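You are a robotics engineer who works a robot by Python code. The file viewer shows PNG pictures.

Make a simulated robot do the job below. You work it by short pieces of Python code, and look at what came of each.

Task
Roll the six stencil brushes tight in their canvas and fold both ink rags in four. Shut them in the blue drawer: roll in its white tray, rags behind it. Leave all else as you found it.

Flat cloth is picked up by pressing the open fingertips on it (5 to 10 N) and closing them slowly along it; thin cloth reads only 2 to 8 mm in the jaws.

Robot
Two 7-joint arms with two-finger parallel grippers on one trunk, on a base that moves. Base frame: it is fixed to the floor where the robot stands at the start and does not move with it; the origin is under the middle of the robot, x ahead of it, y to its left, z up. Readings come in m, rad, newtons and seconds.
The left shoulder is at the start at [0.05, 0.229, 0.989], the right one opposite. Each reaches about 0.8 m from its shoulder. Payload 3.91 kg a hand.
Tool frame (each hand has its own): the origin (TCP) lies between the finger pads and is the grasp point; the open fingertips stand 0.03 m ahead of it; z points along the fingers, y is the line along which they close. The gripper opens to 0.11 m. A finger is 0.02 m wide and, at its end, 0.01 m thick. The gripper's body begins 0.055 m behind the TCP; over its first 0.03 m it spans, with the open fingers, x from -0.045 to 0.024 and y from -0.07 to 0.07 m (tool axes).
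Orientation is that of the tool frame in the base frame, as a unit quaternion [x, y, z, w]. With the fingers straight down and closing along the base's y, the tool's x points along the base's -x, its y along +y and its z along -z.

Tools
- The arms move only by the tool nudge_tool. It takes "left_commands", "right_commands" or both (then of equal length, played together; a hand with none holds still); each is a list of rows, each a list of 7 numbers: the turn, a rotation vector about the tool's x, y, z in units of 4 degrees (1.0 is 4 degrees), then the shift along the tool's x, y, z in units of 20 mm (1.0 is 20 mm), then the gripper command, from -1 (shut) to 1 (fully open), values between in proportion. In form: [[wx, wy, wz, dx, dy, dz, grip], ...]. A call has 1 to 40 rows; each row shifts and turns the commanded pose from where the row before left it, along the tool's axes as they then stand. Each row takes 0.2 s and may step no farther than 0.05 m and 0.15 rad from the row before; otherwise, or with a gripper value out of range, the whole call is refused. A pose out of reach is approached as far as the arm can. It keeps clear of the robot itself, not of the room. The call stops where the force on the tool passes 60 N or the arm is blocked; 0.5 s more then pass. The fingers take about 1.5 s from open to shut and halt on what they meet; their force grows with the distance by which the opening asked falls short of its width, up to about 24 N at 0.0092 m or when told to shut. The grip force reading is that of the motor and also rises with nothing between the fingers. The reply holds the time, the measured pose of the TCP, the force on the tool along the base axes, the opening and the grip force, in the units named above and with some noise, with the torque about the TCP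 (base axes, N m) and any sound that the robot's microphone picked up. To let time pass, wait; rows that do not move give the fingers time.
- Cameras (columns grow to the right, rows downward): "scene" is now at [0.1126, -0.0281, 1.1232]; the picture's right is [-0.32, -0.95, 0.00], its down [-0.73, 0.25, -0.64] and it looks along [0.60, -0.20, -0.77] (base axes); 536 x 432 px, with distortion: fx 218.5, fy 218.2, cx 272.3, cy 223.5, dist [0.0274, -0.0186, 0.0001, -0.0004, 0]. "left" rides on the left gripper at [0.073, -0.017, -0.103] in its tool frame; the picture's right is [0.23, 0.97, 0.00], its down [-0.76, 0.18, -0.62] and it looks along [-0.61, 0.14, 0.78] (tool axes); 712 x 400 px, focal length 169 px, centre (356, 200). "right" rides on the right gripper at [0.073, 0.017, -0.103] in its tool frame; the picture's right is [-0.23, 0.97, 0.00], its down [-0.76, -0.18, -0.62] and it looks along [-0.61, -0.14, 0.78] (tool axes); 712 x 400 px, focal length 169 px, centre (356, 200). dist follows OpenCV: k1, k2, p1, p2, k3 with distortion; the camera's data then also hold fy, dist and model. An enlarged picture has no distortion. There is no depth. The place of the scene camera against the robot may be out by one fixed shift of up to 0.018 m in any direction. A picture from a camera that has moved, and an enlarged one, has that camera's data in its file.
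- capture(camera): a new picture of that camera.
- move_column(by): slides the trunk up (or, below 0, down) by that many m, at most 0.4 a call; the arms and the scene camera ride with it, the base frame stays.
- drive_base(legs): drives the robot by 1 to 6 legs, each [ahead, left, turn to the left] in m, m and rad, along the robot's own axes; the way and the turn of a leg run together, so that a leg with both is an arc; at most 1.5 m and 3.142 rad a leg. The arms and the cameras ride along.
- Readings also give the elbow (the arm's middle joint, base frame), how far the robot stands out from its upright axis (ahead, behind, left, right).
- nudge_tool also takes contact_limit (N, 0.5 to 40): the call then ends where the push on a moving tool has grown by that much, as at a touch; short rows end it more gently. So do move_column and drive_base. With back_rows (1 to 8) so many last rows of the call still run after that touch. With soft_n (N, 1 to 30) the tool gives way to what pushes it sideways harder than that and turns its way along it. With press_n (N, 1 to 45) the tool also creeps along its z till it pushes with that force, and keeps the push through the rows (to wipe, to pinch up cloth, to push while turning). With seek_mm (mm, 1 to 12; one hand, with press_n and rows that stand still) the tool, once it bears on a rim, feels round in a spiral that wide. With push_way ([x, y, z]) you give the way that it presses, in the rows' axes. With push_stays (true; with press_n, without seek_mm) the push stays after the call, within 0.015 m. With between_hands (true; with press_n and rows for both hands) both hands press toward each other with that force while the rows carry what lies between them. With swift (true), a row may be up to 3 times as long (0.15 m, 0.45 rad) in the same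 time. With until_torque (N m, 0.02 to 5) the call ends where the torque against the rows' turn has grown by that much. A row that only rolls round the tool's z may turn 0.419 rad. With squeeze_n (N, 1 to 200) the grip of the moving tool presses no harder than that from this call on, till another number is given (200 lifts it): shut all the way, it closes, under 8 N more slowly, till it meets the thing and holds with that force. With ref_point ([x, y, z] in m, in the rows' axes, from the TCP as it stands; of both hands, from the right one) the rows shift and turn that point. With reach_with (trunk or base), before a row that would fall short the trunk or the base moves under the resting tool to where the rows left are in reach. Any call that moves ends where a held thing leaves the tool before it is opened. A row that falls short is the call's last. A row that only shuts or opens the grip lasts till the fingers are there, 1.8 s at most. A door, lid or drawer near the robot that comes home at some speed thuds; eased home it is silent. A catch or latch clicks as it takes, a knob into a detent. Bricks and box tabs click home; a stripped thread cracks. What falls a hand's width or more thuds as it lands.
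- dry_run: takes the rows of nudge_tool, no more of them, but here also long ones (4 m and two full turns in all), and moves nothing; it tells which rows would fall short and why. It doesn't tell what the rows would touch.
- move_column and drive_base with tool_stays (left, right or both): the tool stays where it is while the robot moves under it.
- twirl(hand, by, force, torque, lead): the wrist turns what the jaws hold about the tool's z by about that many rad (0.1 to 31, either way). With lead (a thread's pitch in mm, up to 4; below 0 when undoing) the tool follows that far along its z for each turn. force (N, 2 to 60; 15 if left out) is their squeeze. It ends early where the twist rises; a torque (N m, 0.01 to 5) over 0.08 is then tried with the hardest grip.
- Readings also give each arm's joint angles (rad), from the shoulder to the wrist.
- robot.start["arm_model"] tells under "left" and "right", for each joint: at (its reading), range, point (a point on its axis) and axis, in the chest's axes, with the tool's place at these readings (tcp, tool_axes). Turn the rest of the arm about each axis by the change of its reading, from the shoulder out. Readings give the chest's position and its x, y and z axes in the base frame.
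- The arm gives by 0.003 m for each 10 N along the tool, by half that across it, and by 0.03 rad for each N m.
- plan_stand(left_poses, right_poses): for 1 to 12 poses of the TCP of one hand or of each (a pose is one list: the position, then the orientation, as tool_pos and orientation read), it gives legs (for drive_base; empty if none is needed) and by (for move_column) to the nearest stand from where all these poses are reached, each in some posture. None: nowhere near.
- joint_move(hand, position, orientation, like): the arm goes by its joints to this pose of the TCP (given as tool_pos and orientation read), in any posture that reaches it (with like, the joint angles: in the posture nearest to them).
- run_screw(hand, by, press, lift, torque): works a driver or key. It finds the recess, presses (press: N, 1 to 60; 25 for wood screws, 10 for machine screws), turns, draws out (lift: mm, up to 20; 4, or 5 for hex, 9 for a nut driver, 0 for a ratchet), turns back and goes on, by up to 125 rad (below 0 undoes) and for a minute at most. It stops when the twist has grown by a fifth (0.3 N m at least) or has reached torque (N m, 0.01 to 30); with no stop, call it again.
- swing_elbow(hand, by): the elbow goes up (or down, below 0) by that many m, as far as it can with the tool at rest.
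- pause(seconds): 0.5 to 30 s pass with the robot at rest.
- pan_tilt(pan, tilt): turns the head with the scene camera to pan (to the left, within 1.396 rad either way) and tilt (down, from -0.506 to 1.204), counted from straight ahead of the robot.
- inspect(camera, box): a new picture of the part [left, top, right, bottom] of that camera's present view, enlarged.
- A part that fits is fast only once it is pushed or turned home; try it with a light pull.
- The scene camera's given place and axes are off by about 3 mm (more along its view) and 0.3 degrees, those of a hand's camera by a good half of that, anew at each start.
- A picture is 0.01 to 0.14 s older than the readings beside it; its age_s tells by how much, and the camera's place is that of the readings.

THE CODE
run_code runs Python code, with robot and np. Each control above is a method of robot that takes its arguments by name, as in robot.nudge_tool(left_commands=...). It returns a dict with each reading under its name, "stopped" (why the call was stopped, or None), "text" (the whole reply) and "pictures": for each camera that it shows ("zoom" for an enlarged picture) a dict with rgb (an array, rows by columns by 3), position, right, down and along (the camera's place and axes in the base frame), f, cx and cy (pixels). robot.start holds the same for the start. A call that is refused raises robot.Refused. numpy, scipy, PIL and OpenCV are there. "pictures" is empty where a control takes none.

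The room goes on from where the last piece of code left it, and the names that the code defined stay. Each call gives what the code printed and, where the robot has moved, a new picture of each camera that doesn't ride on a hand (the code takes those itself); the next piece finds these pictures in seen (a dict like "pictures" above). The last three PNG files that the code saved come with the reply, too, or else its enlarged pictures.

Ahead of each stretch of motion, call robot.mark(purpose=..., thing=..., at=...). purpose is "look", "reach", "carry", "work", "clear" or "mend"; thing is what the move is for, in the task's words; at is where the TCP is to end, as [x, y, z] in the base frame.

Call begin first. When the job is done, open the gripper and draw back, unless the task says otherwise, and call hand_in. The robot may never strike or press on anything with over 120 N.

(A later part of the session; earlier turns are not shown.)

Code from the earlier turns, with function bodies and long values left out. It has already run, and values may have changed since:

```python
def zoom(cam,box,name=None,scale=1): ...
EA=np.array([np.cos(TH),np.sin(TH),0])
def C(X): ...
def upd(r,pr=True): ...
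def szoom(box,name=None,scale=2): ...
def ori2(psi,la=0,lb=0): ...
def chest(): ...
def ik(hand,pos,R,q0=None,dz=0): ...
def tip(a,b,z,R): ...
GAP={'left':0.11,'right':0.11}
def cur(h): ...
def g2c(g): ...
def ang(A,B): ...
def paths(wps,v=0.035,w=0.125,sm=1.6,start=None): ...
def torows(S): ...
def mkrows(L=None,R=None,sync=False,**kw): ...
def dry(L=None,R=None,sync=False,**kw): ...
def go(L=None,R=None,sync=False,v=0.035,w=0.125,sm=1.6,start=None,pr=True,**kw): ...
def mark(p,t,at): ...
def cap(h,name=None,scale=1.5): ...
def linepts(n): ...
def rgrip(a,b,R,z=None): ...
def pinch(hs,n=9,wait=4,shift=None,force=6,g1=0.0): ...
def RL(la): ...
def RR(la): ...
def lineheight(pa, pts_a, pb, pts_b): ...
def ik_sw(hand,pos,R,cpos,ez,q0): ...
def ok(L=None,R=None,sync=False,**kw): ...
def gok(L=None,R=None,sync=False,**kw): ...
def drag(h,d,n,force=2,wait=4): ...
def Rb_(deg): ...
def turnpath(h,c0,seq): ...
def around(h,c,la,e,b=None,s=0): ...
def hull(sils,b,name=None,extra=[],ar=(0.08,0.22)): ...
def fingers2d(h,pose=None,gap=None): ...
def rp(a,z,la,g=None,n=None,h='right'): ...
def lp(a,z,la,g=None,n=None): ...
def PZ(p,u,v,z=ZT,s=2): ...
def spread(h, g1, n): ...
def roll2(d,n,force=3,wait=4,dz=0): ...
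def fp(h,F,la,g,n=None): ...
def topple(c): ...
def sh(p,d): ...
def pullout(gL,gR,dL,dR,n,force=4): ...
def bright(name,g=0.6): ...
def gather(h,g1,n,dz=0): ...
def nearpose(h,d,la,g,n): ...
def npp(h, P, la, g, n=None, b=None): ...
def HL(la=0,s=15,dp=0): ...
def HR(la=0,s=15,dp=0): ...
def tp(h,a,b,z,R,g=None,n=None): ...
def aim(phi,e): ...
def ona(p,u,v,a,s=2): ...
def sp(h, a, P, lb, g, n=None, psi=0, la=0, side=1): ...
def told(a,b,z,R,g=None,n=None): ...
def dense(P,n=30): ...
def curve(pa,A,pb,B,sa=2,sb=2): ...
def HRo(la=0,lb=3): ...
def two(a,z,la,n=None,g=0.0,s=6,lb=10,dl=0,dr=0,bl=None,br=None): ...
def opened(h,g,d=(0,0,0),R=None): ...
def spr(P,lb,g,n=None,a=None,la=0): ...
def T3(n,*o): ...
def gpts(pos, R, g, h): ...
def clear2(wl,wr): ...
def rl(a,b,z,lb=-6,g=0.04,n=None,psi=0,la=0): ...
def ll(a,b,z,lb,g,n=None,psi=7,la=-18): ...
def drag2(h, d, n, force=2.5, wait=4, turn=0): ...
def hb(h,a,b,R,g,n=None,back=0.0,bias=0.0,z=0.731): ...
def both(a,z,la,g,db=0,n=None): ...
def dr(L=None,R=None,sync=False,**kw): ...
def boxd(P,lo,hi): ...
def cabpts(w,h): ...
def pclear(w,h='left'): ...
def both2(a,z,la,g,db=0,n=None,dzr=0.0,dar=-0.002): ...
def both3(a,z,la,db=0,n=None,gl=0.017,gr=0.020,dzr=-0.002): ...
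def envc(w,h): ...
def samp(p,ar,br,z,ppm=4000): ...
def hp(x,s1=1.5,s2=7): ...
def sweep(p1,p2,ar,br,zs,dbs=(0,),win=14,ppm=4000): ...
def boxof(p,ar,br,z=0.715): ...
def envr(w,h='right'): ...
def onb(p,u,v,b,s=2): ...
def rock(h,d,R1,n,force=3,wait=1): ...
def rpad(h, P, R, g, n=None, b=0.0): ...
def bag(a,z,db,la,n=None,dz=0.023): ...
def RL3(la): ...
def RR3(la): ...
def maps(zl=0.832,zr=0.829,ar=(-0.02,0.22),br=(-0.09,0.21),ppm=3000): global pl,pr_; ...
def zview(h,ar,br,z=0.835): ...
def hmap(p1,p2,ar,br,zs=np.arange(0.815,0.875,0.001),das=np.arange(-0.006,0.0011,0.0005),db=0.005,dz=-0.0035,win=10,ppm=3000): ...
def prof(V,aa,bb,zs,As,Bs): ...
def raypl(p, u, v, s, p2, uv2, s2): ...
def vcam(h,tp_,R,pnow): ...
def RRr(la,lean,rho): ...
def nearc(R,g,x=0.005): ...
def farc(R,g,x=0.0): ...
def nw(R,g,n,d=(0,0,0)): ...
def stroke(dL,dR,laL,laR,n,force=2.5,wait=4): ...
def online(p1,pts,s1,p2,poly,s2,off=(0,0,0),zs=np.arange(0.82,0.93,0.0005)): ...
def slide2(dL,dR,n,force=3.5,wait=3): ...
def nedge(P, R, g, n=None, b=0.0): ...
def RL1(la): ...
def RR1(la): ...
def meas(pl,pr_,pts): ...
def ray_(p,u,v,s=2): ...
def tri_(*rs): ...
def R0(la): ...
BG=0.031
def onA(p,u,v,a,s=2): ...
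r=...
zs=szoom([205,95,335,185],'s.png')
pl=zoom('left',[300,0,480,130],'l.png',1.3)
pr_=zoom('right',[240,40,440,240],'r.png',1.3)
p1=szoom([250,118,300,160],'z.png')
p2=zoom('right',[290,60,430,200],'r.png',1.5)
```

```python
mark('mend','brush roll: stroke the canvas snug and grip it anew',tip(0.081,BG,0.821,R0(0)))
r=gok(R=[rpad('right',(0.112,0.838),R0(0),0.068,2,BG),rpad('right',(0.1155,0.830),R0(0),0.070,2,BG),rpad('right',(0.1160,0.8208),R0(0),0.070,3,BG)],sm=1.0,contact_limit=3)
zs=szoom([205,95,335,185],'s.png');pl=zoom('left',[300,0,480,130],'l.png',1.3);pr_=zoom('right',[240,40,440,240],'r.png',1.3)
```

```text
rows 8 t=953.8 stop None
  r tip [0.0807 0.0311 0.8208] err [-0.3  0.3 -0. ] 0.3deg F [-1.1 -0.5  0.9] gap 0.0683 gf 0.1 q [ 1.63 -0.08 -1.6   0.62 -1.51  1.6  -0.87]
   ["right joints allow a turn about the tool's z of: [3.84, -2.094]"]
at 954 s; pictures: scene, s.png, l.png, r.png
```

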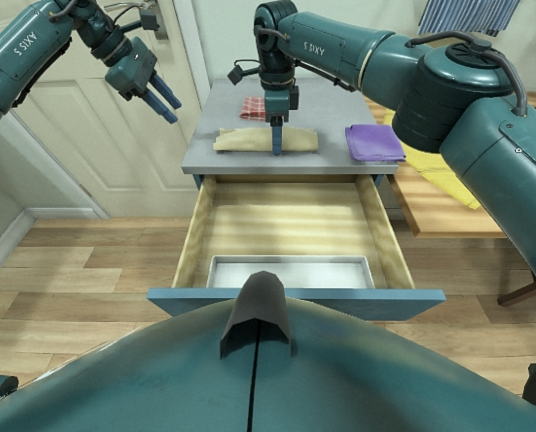

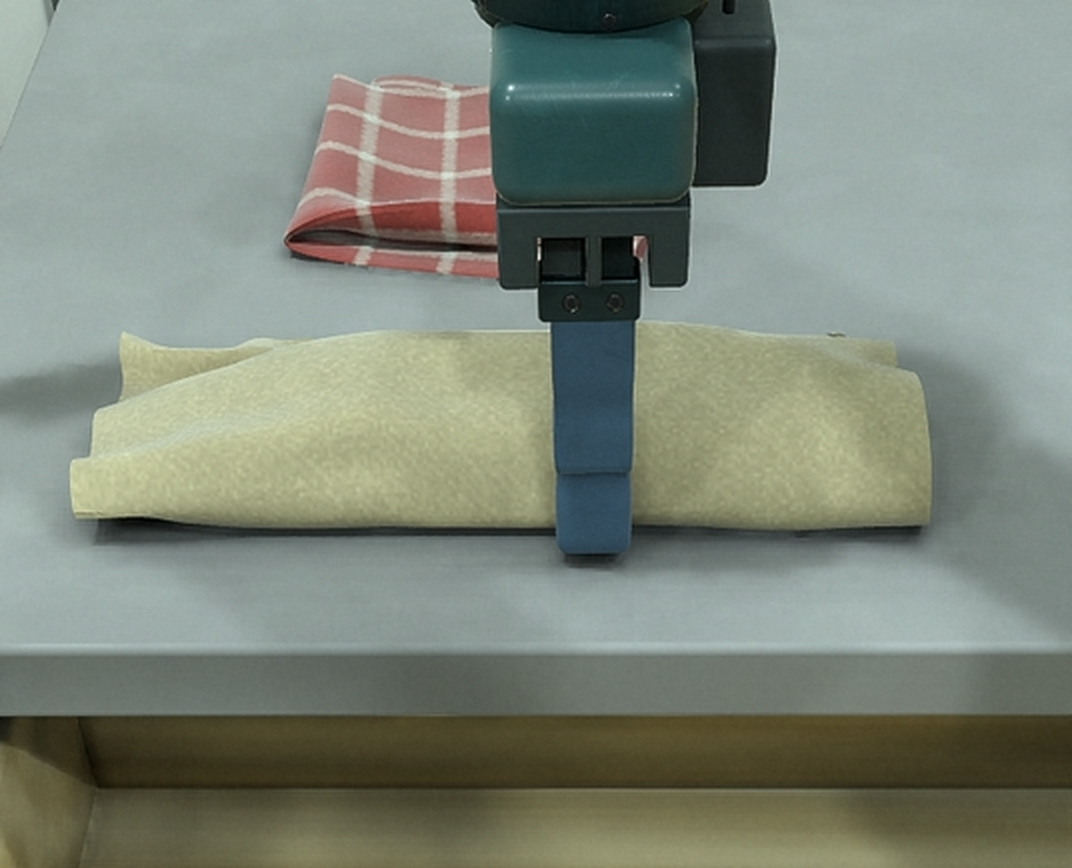

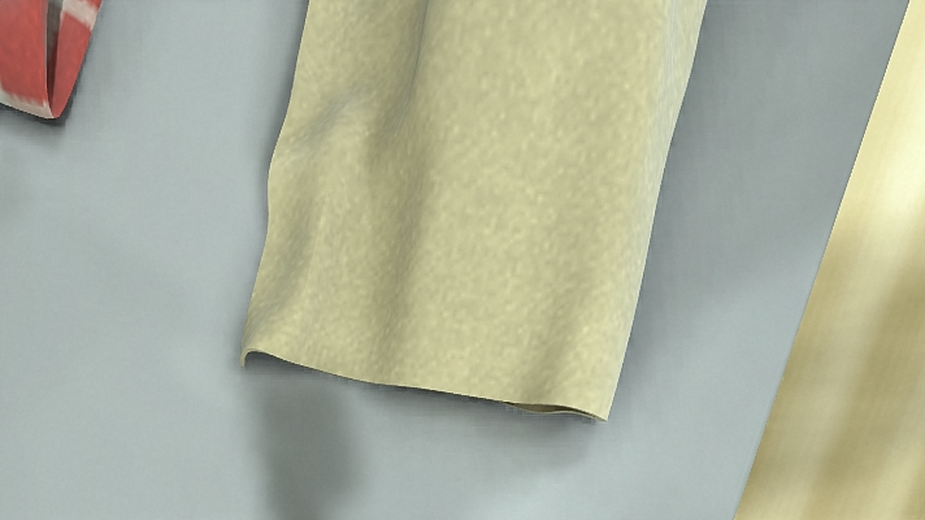

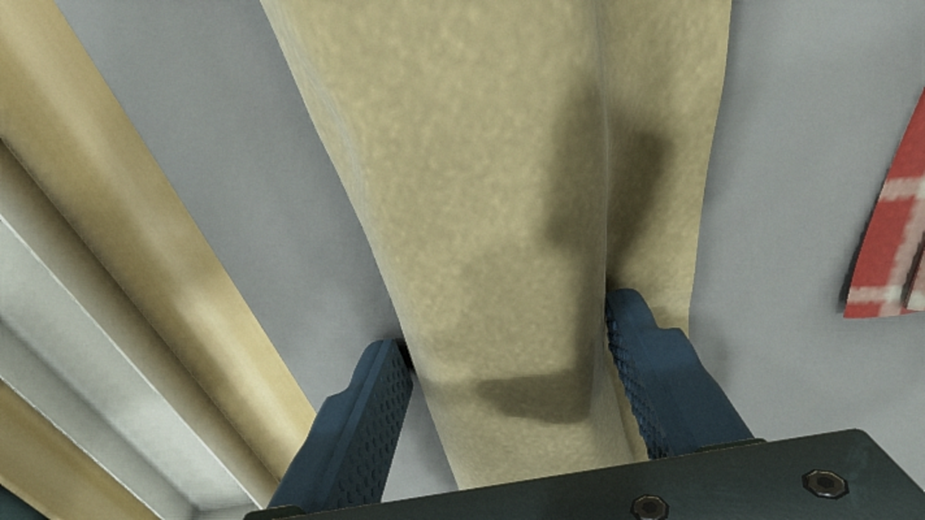

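```python
mark('work','brush roll: close up the brushes and draw the hem',tip(0.081,BG,0.82,R0(1)))
r=gok(R=[nedge((0.0465,0.8215),R0(0),0.060,3,BG),nedge((0.0465,0.8232),R0(1),0.049,4,BG)],sm=1.0,squeeze_n=5)
z0=szoom([205,95,335,185],'z.png');p0=zoom('right',[240,40,440,240],'r0.png',1.3)
```

```text
rows 8 t=955.8 stop None
  r tip [0.0712 0.0304 0.8219] err [ 0.2 -0.6 -0.9] 0.2deg F [-0.7 -0.3  0.7] gap 0.0485 gf 0.7 q [ 1.63 -0.04 -1.59  0.69 -1.5   1.62 -0.83]
   ["right joints allow a turn about the tool's z of: [3.84, -2.094]"]
at 956 s; pictures: scene, z.png, r0.png
```

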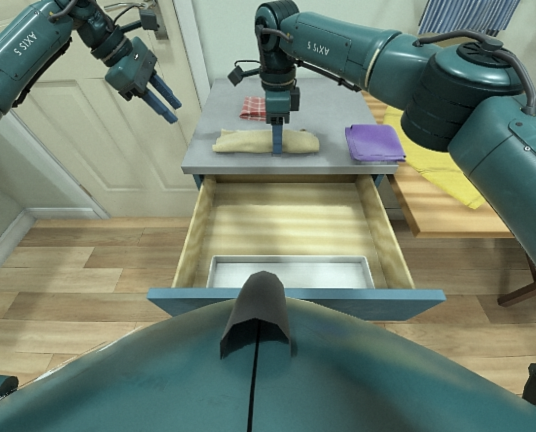

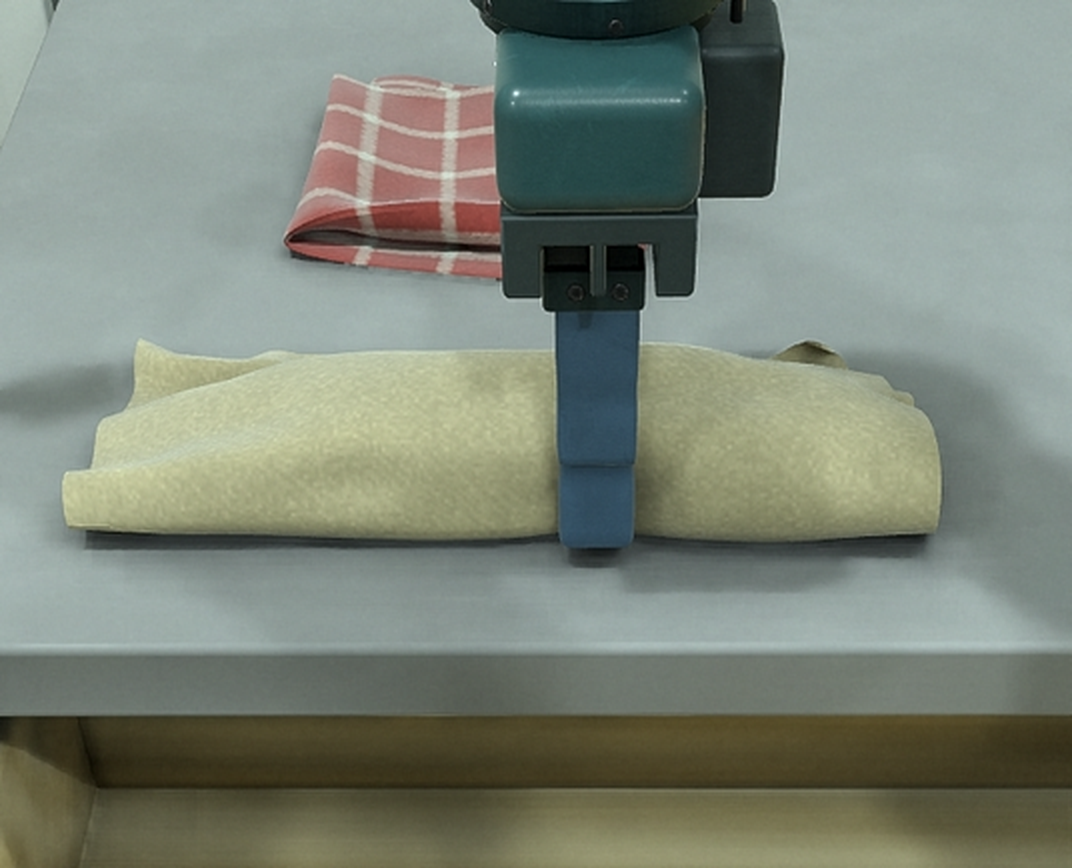

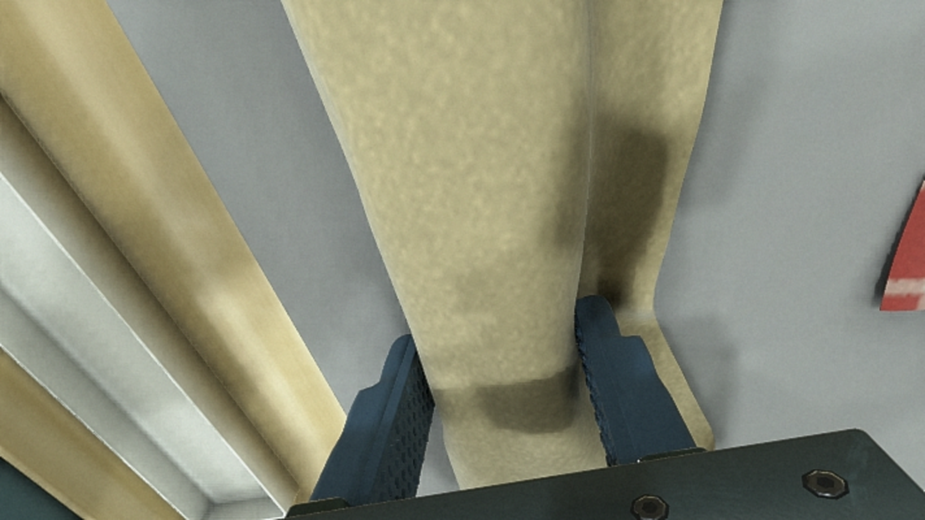

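```python
meas(pl,p0,[('r hem',p0,(657,300)),('r hem',p0,(700,100)),('r rear',p0,(582,250))])
p,Rm=cur('right')
w0=nedge((0.0462,0.8215),R0(1.5),0.049,4,BG)
r=gok(R=[(p,Rm,0.049,4)],press_n=2.5,sm=0.5)
p,Rm=cur('right');y=Rm[:,1]*np.sign(Rm[:,1]@EA)
g1=0.073
r=gok(R=[(p+EA*((g1-0.049)/2-0.002),Rm,g1,8)],press_n=2.5,sm=1.0)
zs=szoom([205,95,335,185],'s.png');pl=zoom('left',[300,0,480,130],'l.png',1.3);pr_=zoom('right',[240,40,440,240],'r.png',1.3)
```

```text
r hem [[0.1211, 0.0374, 0.825], [0.1181, 0.0441, 0.838]]
r hem [[0.1319, 0.0868, 0.825], [0.1278, 0.0885, 0.838]]
r rear [[0.1003, 0.0579, 0.825], [0.0993, 0.0625, 0.838]]
rows 5 t=956.9 stop None
  r tip [0.0711 0.0302 0.8205] err [-0.  -0.2 -1.4] 0.0deg F [-0.9 -0.4  1.2] gap 0.0485 gf 0.5 q [ 1.63 -0.04 -1.6   0.69 -1.5   1.61 -0.83]
   ["right joints allow a turn about the tool's z of: [3.84, -2.094]"]
rows 9 t=959.1 stop None
  r tip [0.081  0.0308 0.8184] err [-0.2  0.6 -2.1] 0.3deg F [-1.4 -0.2  1.9] gap 0.0714 gf 0.0 q [ 1.62 -0.09 -1.6   0.58 -1.5   1.61 -0.9 ]
   ["right joints allow a turn about the tool's z of: [3.84, -2.094]"]
at 959 s; pictures: scene, s.png, l.png, r.png
```

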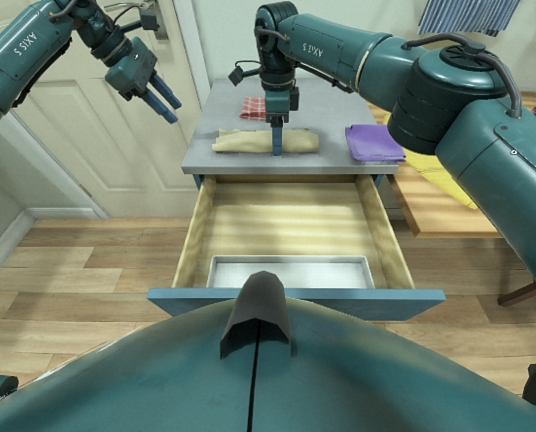

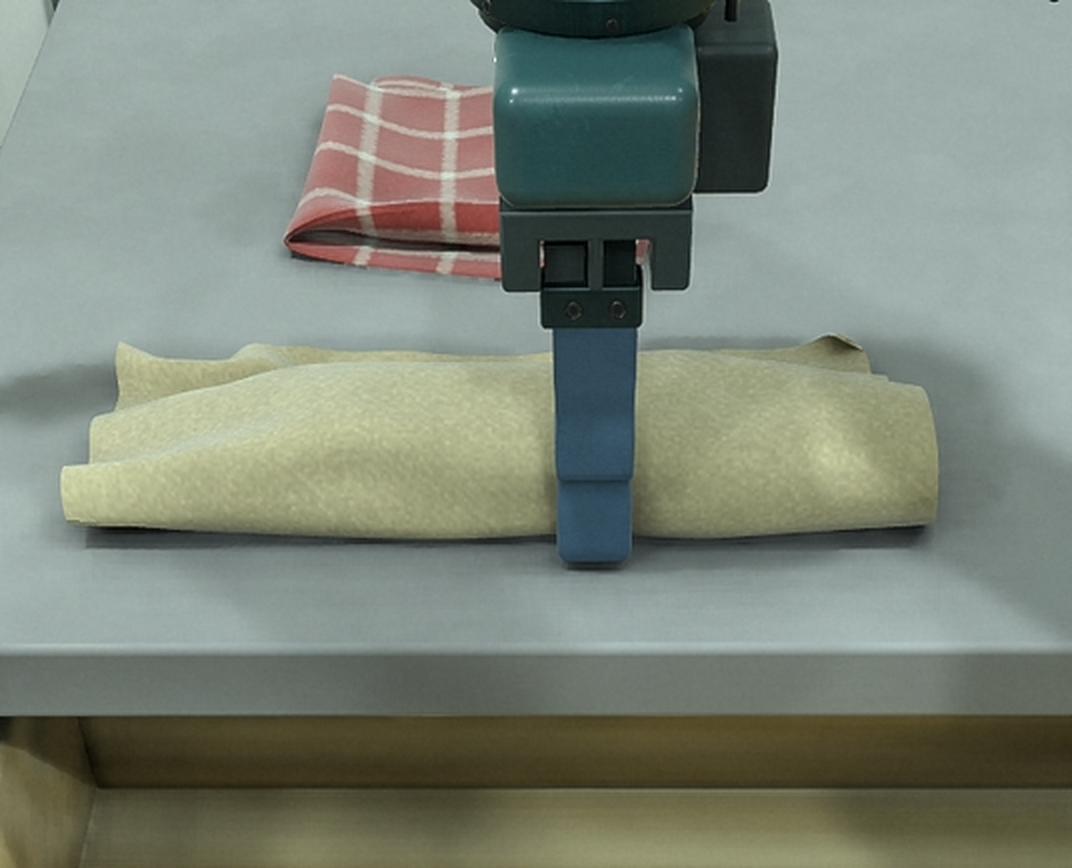

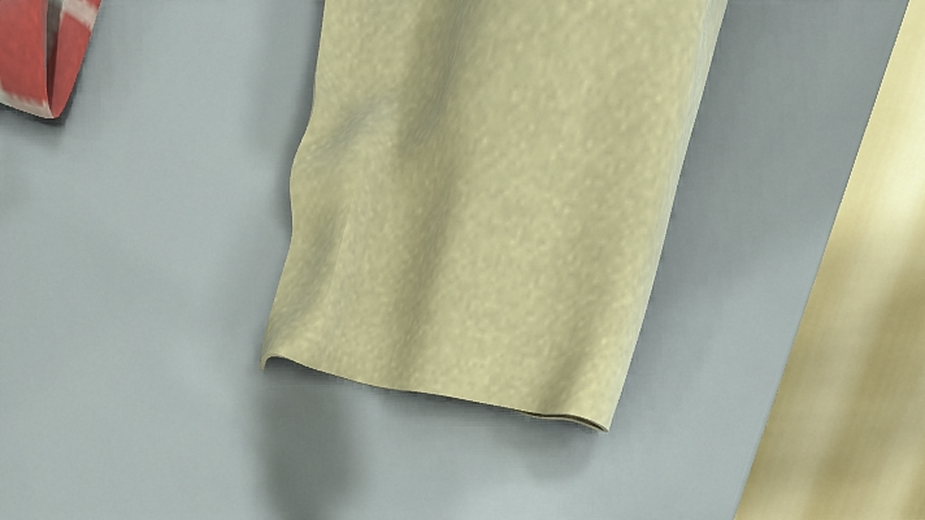

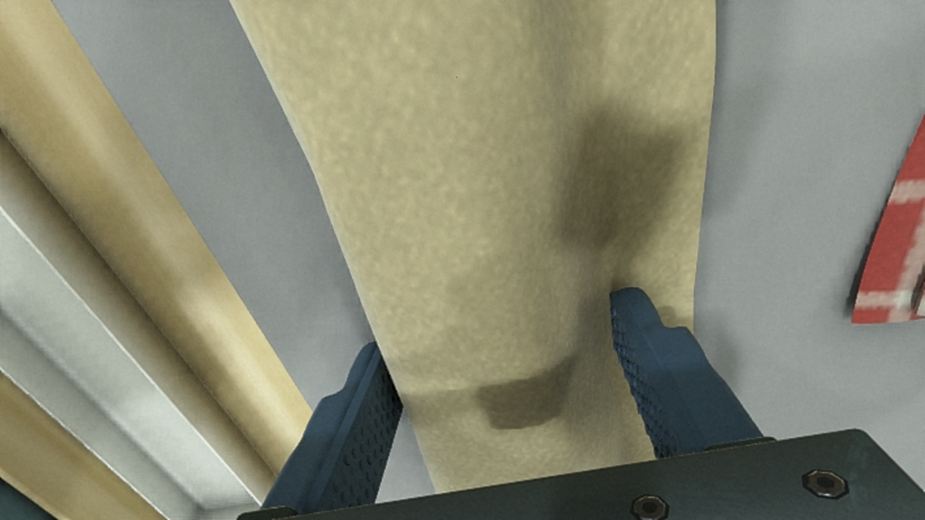

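```python
meas(pl,pr_,[('r front',pr_,(372,330)),('r front',pr_,(310,170)),('r rear',pr_,(560,260)),('r hem',pr_,(695,290)),('r hem',pr_,(715,80))])
for uv in [(540,362),(400,360),(700,350),(800,362)]:
    print([PZ(zs,*uv,z).round(3).tolist() for z in (0.845,0.85,0.855,0.86)])
GAP['right']=0.073
mark('reach','brush roll',tip(0.072,BG,0.821,R0(0)))
r=gok(R=[rpad('right',(0.1195,0.826),R0(1),0.073,2,BG),rpad('right',(0.117,0.845),R0(0),0.073,3,BG),rpad('right',(0.1075,0.846),R0(0),0.071,2,BG),rpad('right',(0.1060,0.835),R0(0),0.070,3,BG),rpad('right',(0.1050,0.8212),R0(0),0.068,4,BG)],sm=0.8)
zs=szoom([205,95,335,185],'s.png');pl=zoom('left',[300,0,480,130],'l.png',1.3);pr_=zoom('right',[240,40,440,240],'r.png',1.3)
```

```text
r front [[0.0413, 0.0496, 0.825], [0.0473, 0.0552, 0.838]]
r front [[0.0445, 0.0954, 0.825], [0.0502, 0.0963, 0.838]]
r rear [[0.1033, 0.0584, 0.825], [0.1029, 0.0631, 0.838]]
r hem [[0.141, 0.0406, 0.825], [0.1368, 0.0471, 0.838]]
r hem [[0.1437, 0.0909, 0.825], [0.1392, 0.0923, 0.838]]
[[0.102, 0.042, 0.845], [0.093, 0.042, 0.85], [0.085, 0.042, 0.855], [0.076, 0.042, 0.86]]
[[0.103, 0.084, 0.845], [0.094, 0.083, 0.85], [0.086, 0.082, 0.855], [0.077, 0.081, 0.86]]
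[[0.108, -0.006, 0.845], [0.1, -0.005, 0.85], [0.091, -0.005, 0.855], [0.083, -0.004, 0.86]]
[[0.102, -0.035, 0.845], [0.093, -0.034, 0.85], [0.085, -0.033, 0.855], [0.076, -0.032, 0.86]]
rows 15 t=962.6 stop None
  r tip [0.071  0.0311 0.8204] err [ 0.2  0.  -0.8] 0.3deg F [-0.9 -0.6  0.8] gap 0.0685 gf 0.1 q [ 1.63 -0.03 -1.6   0.73 -1.51  1.6  -0.81]
   ["right joints allow a turn about the tool's z of: [3.84, -2.094]"]
at 963 s; pictures: scene, s.png, l.png, r.png
```

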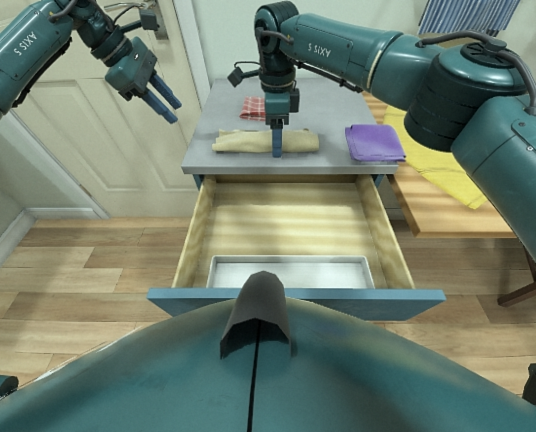

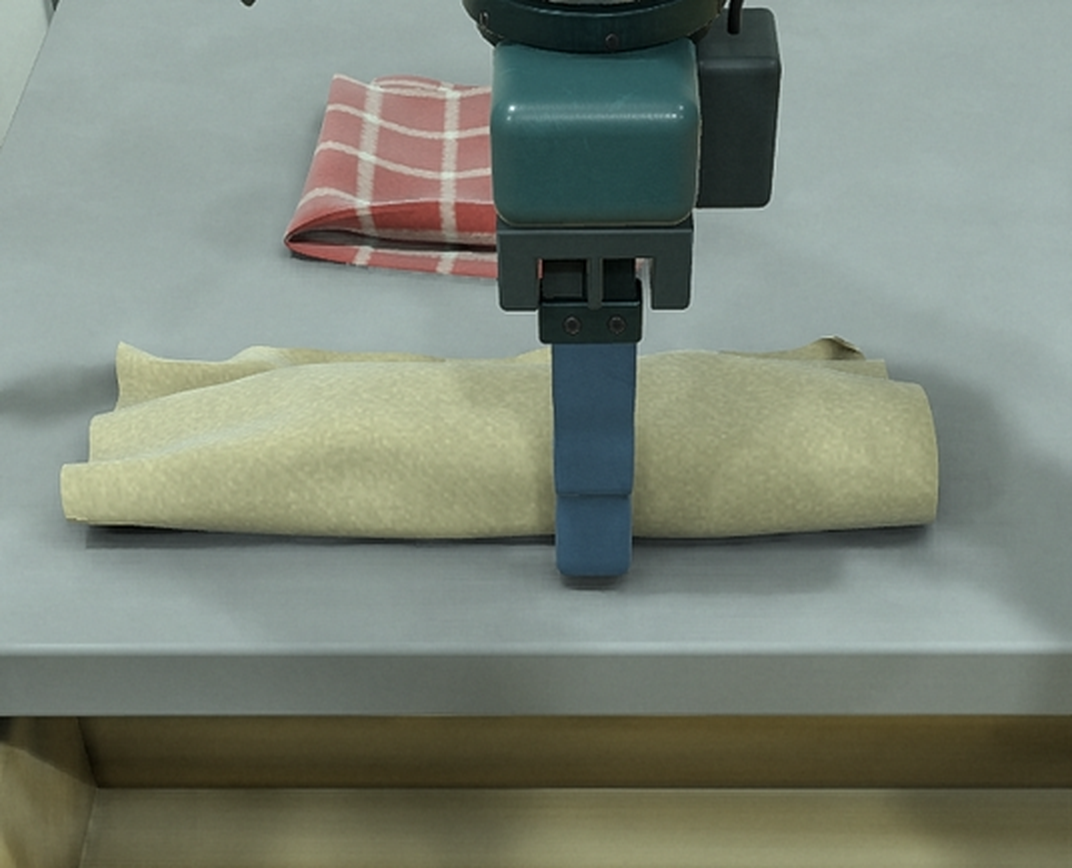

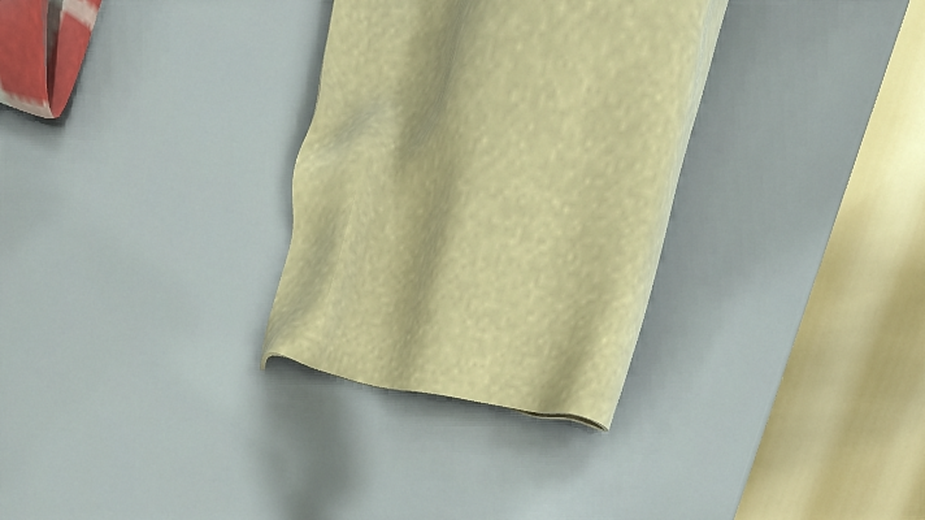

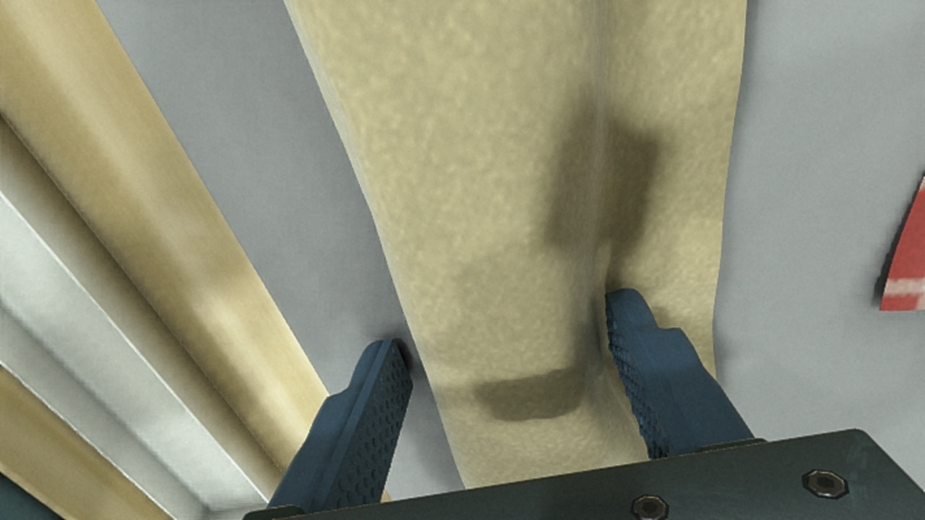

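```python
mark('reach','brush roll: close on it',tip(0.088,BG,0.832,R0(0)))
r=gok(R=[rpad('right',(0.1035,0.8215),R0(0),0.058,3,BG),rpad('right',(0.1030,0.8265),R0(0),0.045,4,BG),rpad('right',(0.1020,0.8310),R0(0),0.033,4,BG),told(0.0865,BG,0.8325,R0(0),0.021,3),told(0.0865,BG,0.8325,R0(0),0.021,4)],sm=0.8,squeeze_n=7)
zs=szoom([205,95,335,185],'s.png');pr_=zoom('right',[240,0,440,240],'r.png',1.3)
for uv in [(520,300),(660,300)]: pass
```

```text
rows 19 t=968.1 stop None
  r tip [0.0858 0.0304 0.8336] err [-0.8 -0.6  1.1] 0.2deg F [-0.8 -0.5  1.7] gap 0.0225 gf 3.6 q [ 1.65 -0.1  -1.59  0.56 -1.5   1.62 -0.9 ]
   ["right joints allow a turn about the tool's z of: [3.84, -2.094]"]
at 968 s; pictures: scene, s.png, r.png
```

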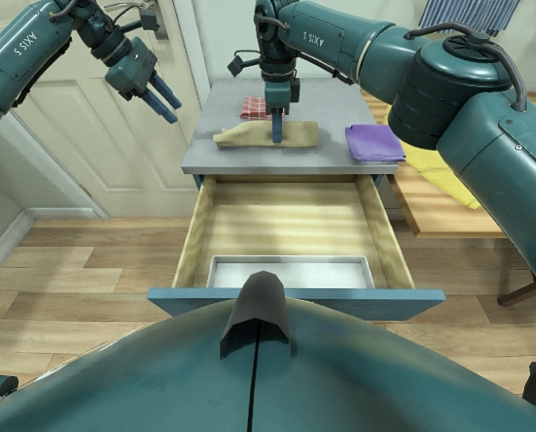

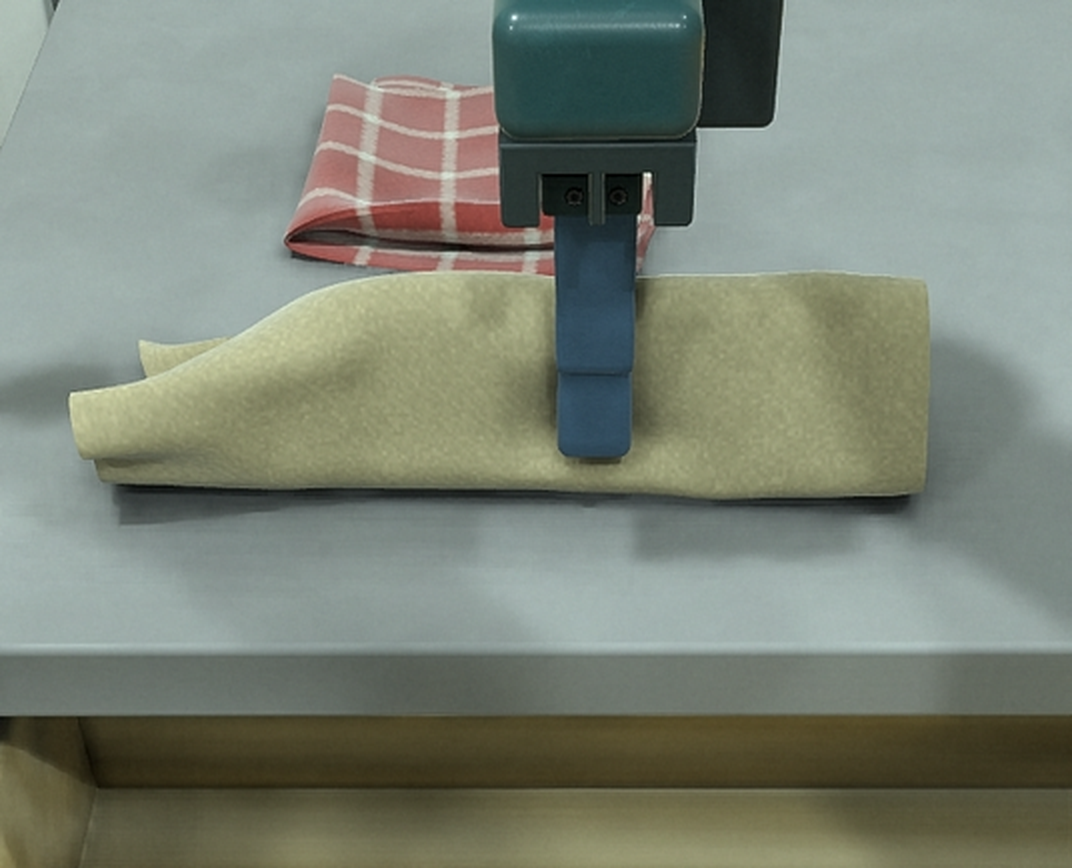

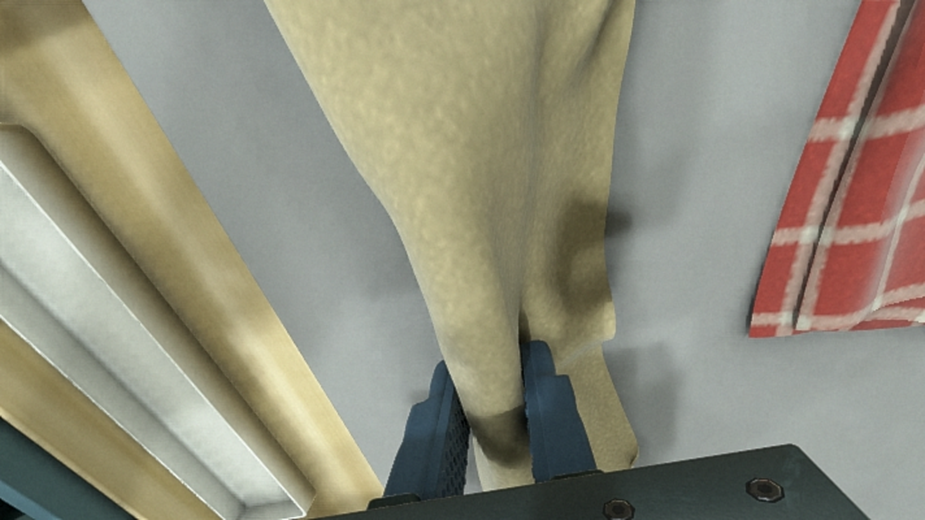

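```python
print([onA(zs,*uv,0.089).tolist() for uv in [(520,274),(660,275),(400,272)]])
mark('carry','brush roll',tip(-0.231,-0.035,0.70,R0(22)))
r=gok(R=[told(0.086,BG,0.8345,R0(0),0.015,1),told(0.085,BG,0.842,R0(0),0.015,5),told(0.083,BG,0.851,R0(0),0.015,4),told(0.083,BG,0.851,R0(0),0.015,2)],sm=0.6,squeeze_n=7)
zs=szoom([205,80,335,185],'s.png');pr_=zoom('right',[240,0,440,240],'r.png',1.3)
```

```text
[[0.089, 0.0471, 0.8787], [0.089, 0.0081, 0.8785], [0.089, 0.0804, 0.8792]]
rows 13 t=970.9 stop None
  r tip [0.0836 0.0312 0.8501] err [ 0.5  0.2 -0.9] 0.4deg F [-0.9 -0.4 -0.1] gap 0.0197 gf 4.3 q [ 1.68 -0.1  -1.58  0.57 -1.5   1.65 -0.91]
   ["right joints allow a turn about the tool's z of: [3.84, -2.094]"]
at 971 s; pictures: scene, s.png, r.png
```

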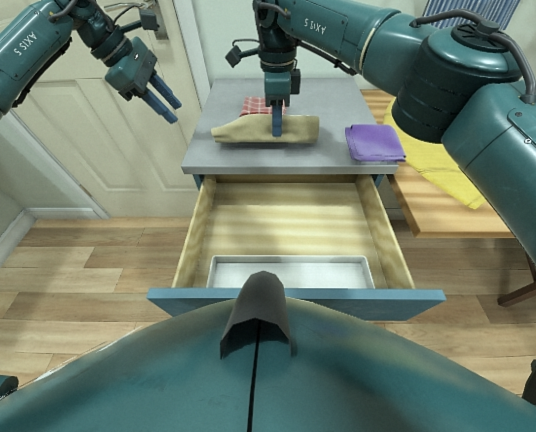

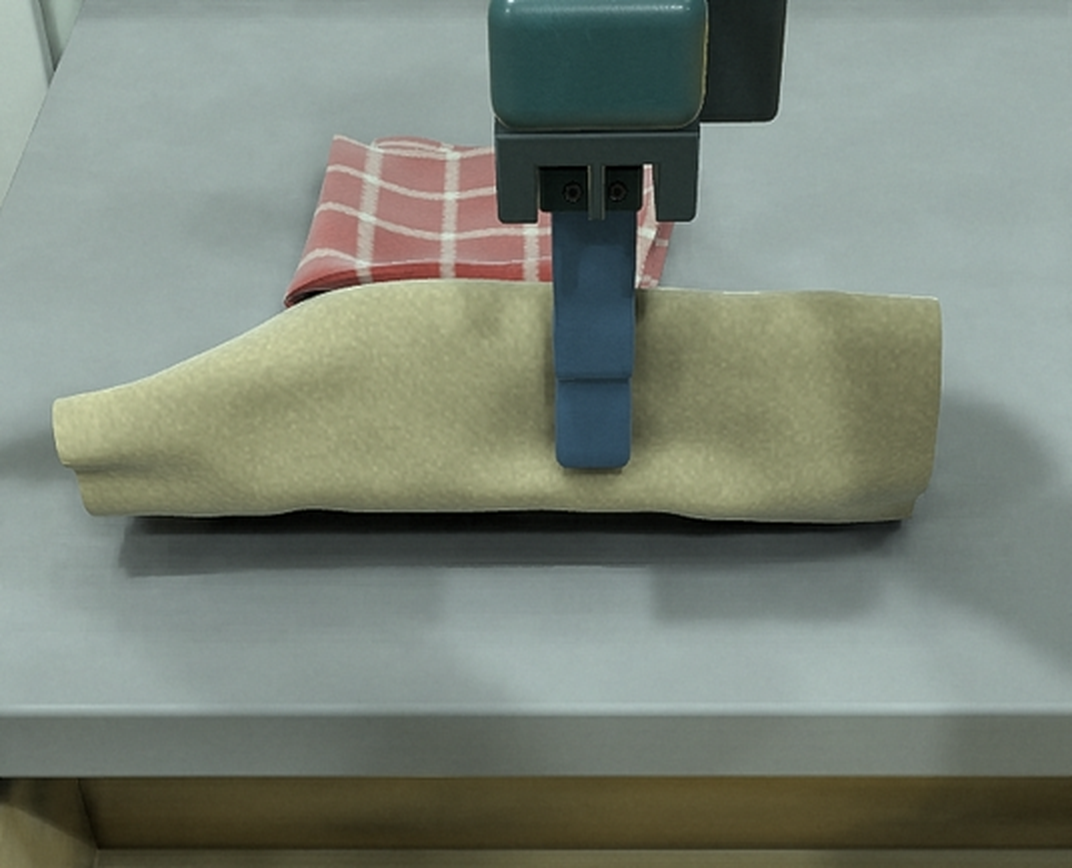

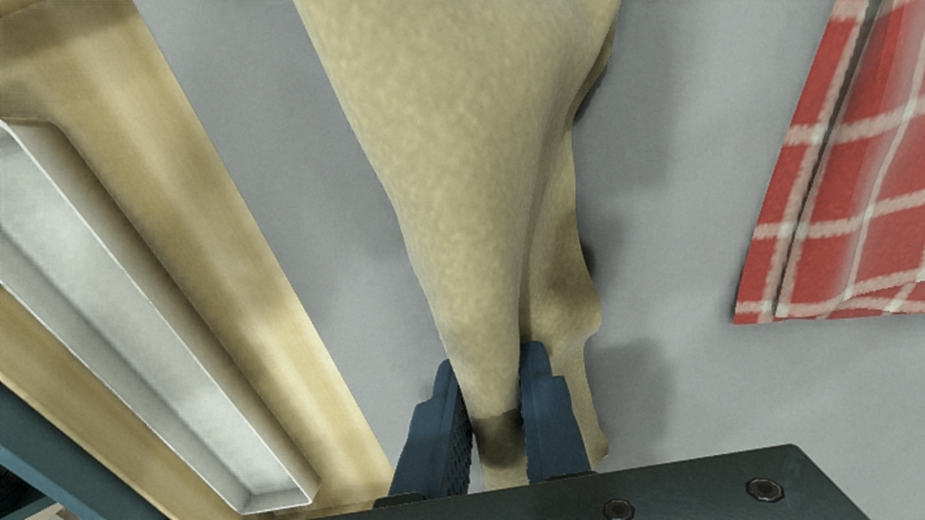

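```python
print([onA(zs,*uv,a).tolist() for uv,a in [((520,282),0.087),((590,510),0.078)]])
BT=-0.030
for w in [told(-0.240,BT,0.735,R0(14),0.02),told(-0.215,BT,0.700,R0(14),0.02),told(-0.215,BT,0.690,R0(14),0.06)]: print(envr(w))
Rw=[told(0.070,0.028,0.868,R0(1),0.015,3),told(0.030,0.018,0.886,R0(3),0.015,4),told(-0.040,0.002,0.884,R0(6),0.015,5),told(-0.120,-0.015,0.845,R0(10),0.015,6),told(-0.190,-0.026,0.790,R0(13),0.015,6),told(-0.222,BT,0.752,R0(14),0.015,5)]
r=gok(R=Rw,sm=1.6)
zs=szoom([195,185,365,300],'s.png');pr_=cap('right','r.png',1.6);pl=cap('left','l.png',1.5)
```

```text
[[0.087, 0.0468, 0.8945], [0.078, 0.027, 0.8316]]
[0.011, 0.0, 0.134, 0.154, 0.192, 0.143]
[0.015, 0.023, 0.129, 0.141, 0.185, 0.113]
[0.013, 0.003, 0.129, 0.139, 0.185, 0.113]
rows 31 t=977.6 stop None
  r tip [-0.2225 -0.0292  0.7535] err [-0.5  0.8  1.5] 0.0deg F [-1.   0.   0.1] gap 0.0191 gf 6.3 q [ 1.48  0.53 -1.63  2.08 -1.45  1.52 -0.02]
   ["right joints allow a turn about the tool's z of: [2.967, -2.967]"]
at 978 s; pictures: scene, s.png, r.png, l.png
```

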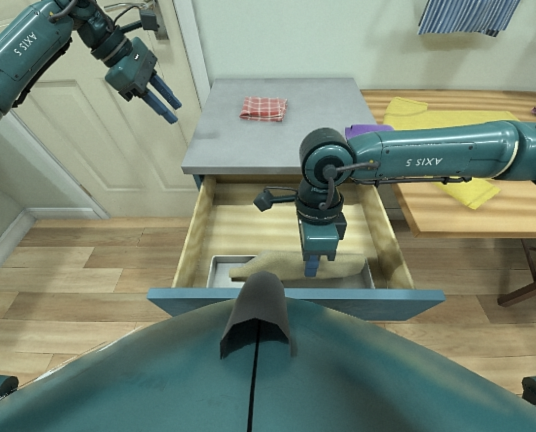

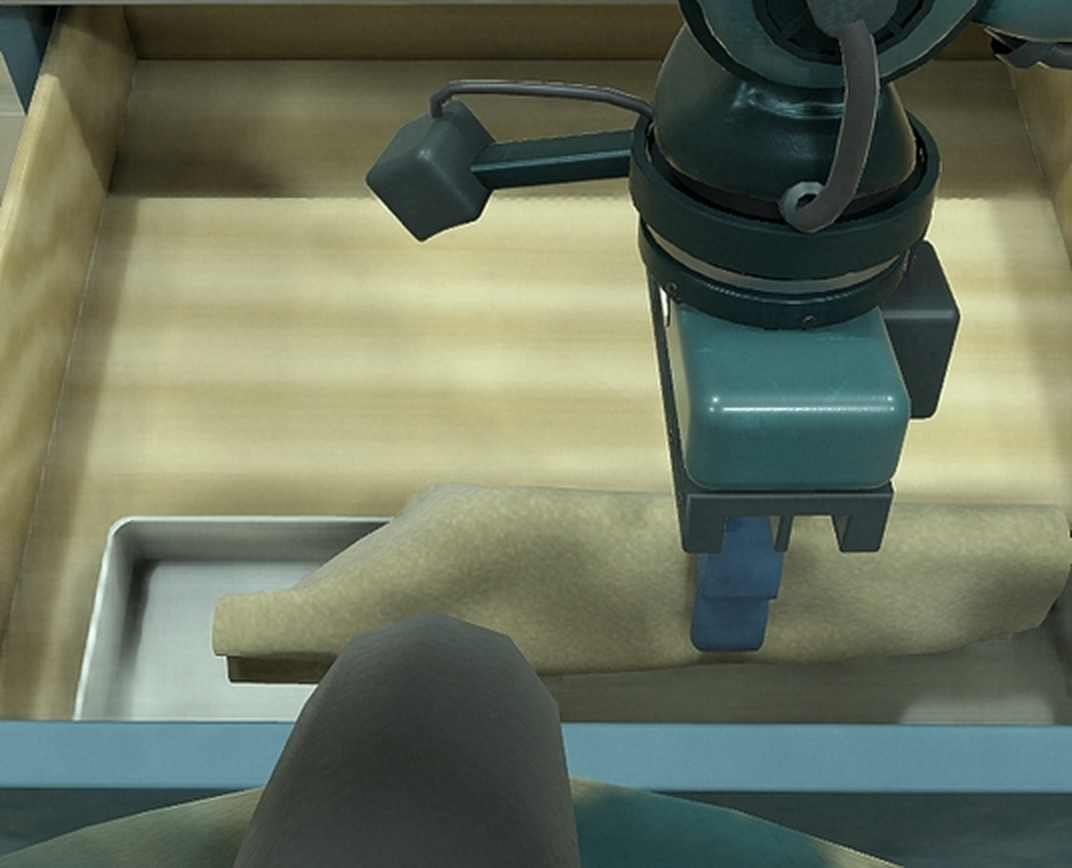

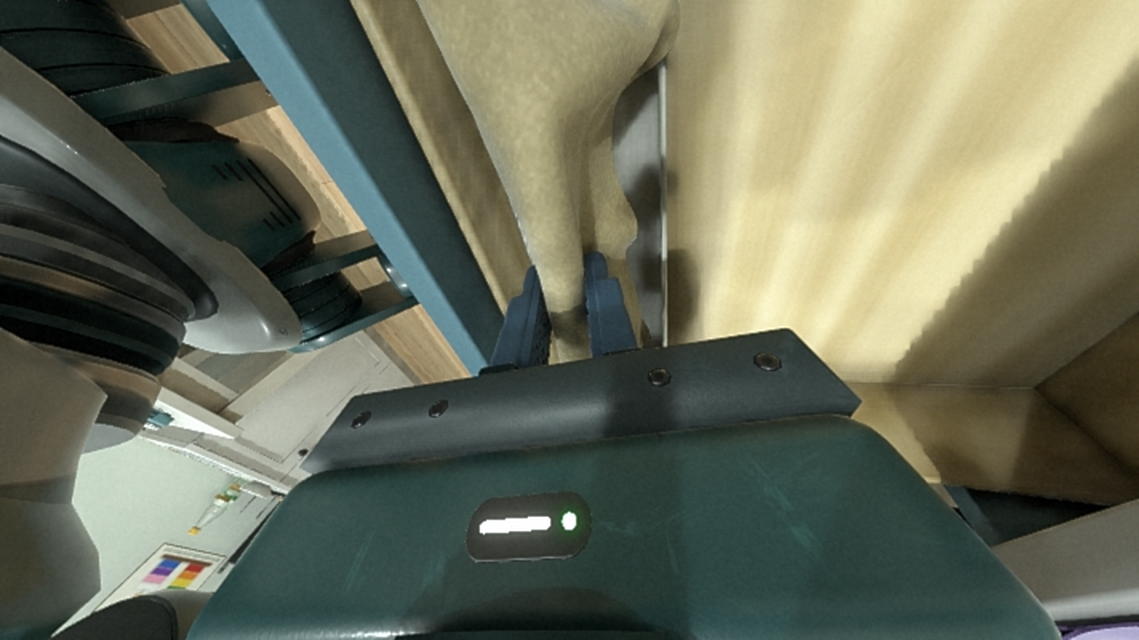

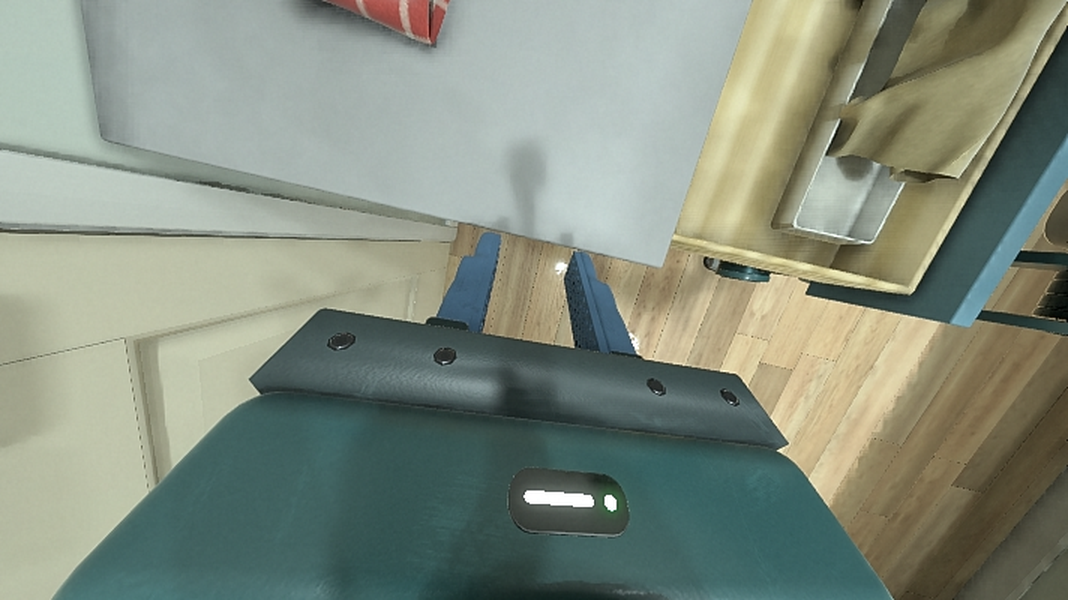

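```python
zl=zoom('left',[500,0,712,190],'l.png',1.6);zr=zoom('right',[250,0,450,230],'r.png',1.6);zs2=szoom([200,235,300,295],'s.png')
print(C(zl['position']),C(zr['position']),C(zs2['position']))
```

```text
[0.0951 0.2491 1.0419] [-0.1739  0.0442  0.8787] [-0.4005  0.0363  1.141 ]
at 978 s; pictures: l.png, r.png, s.png
```

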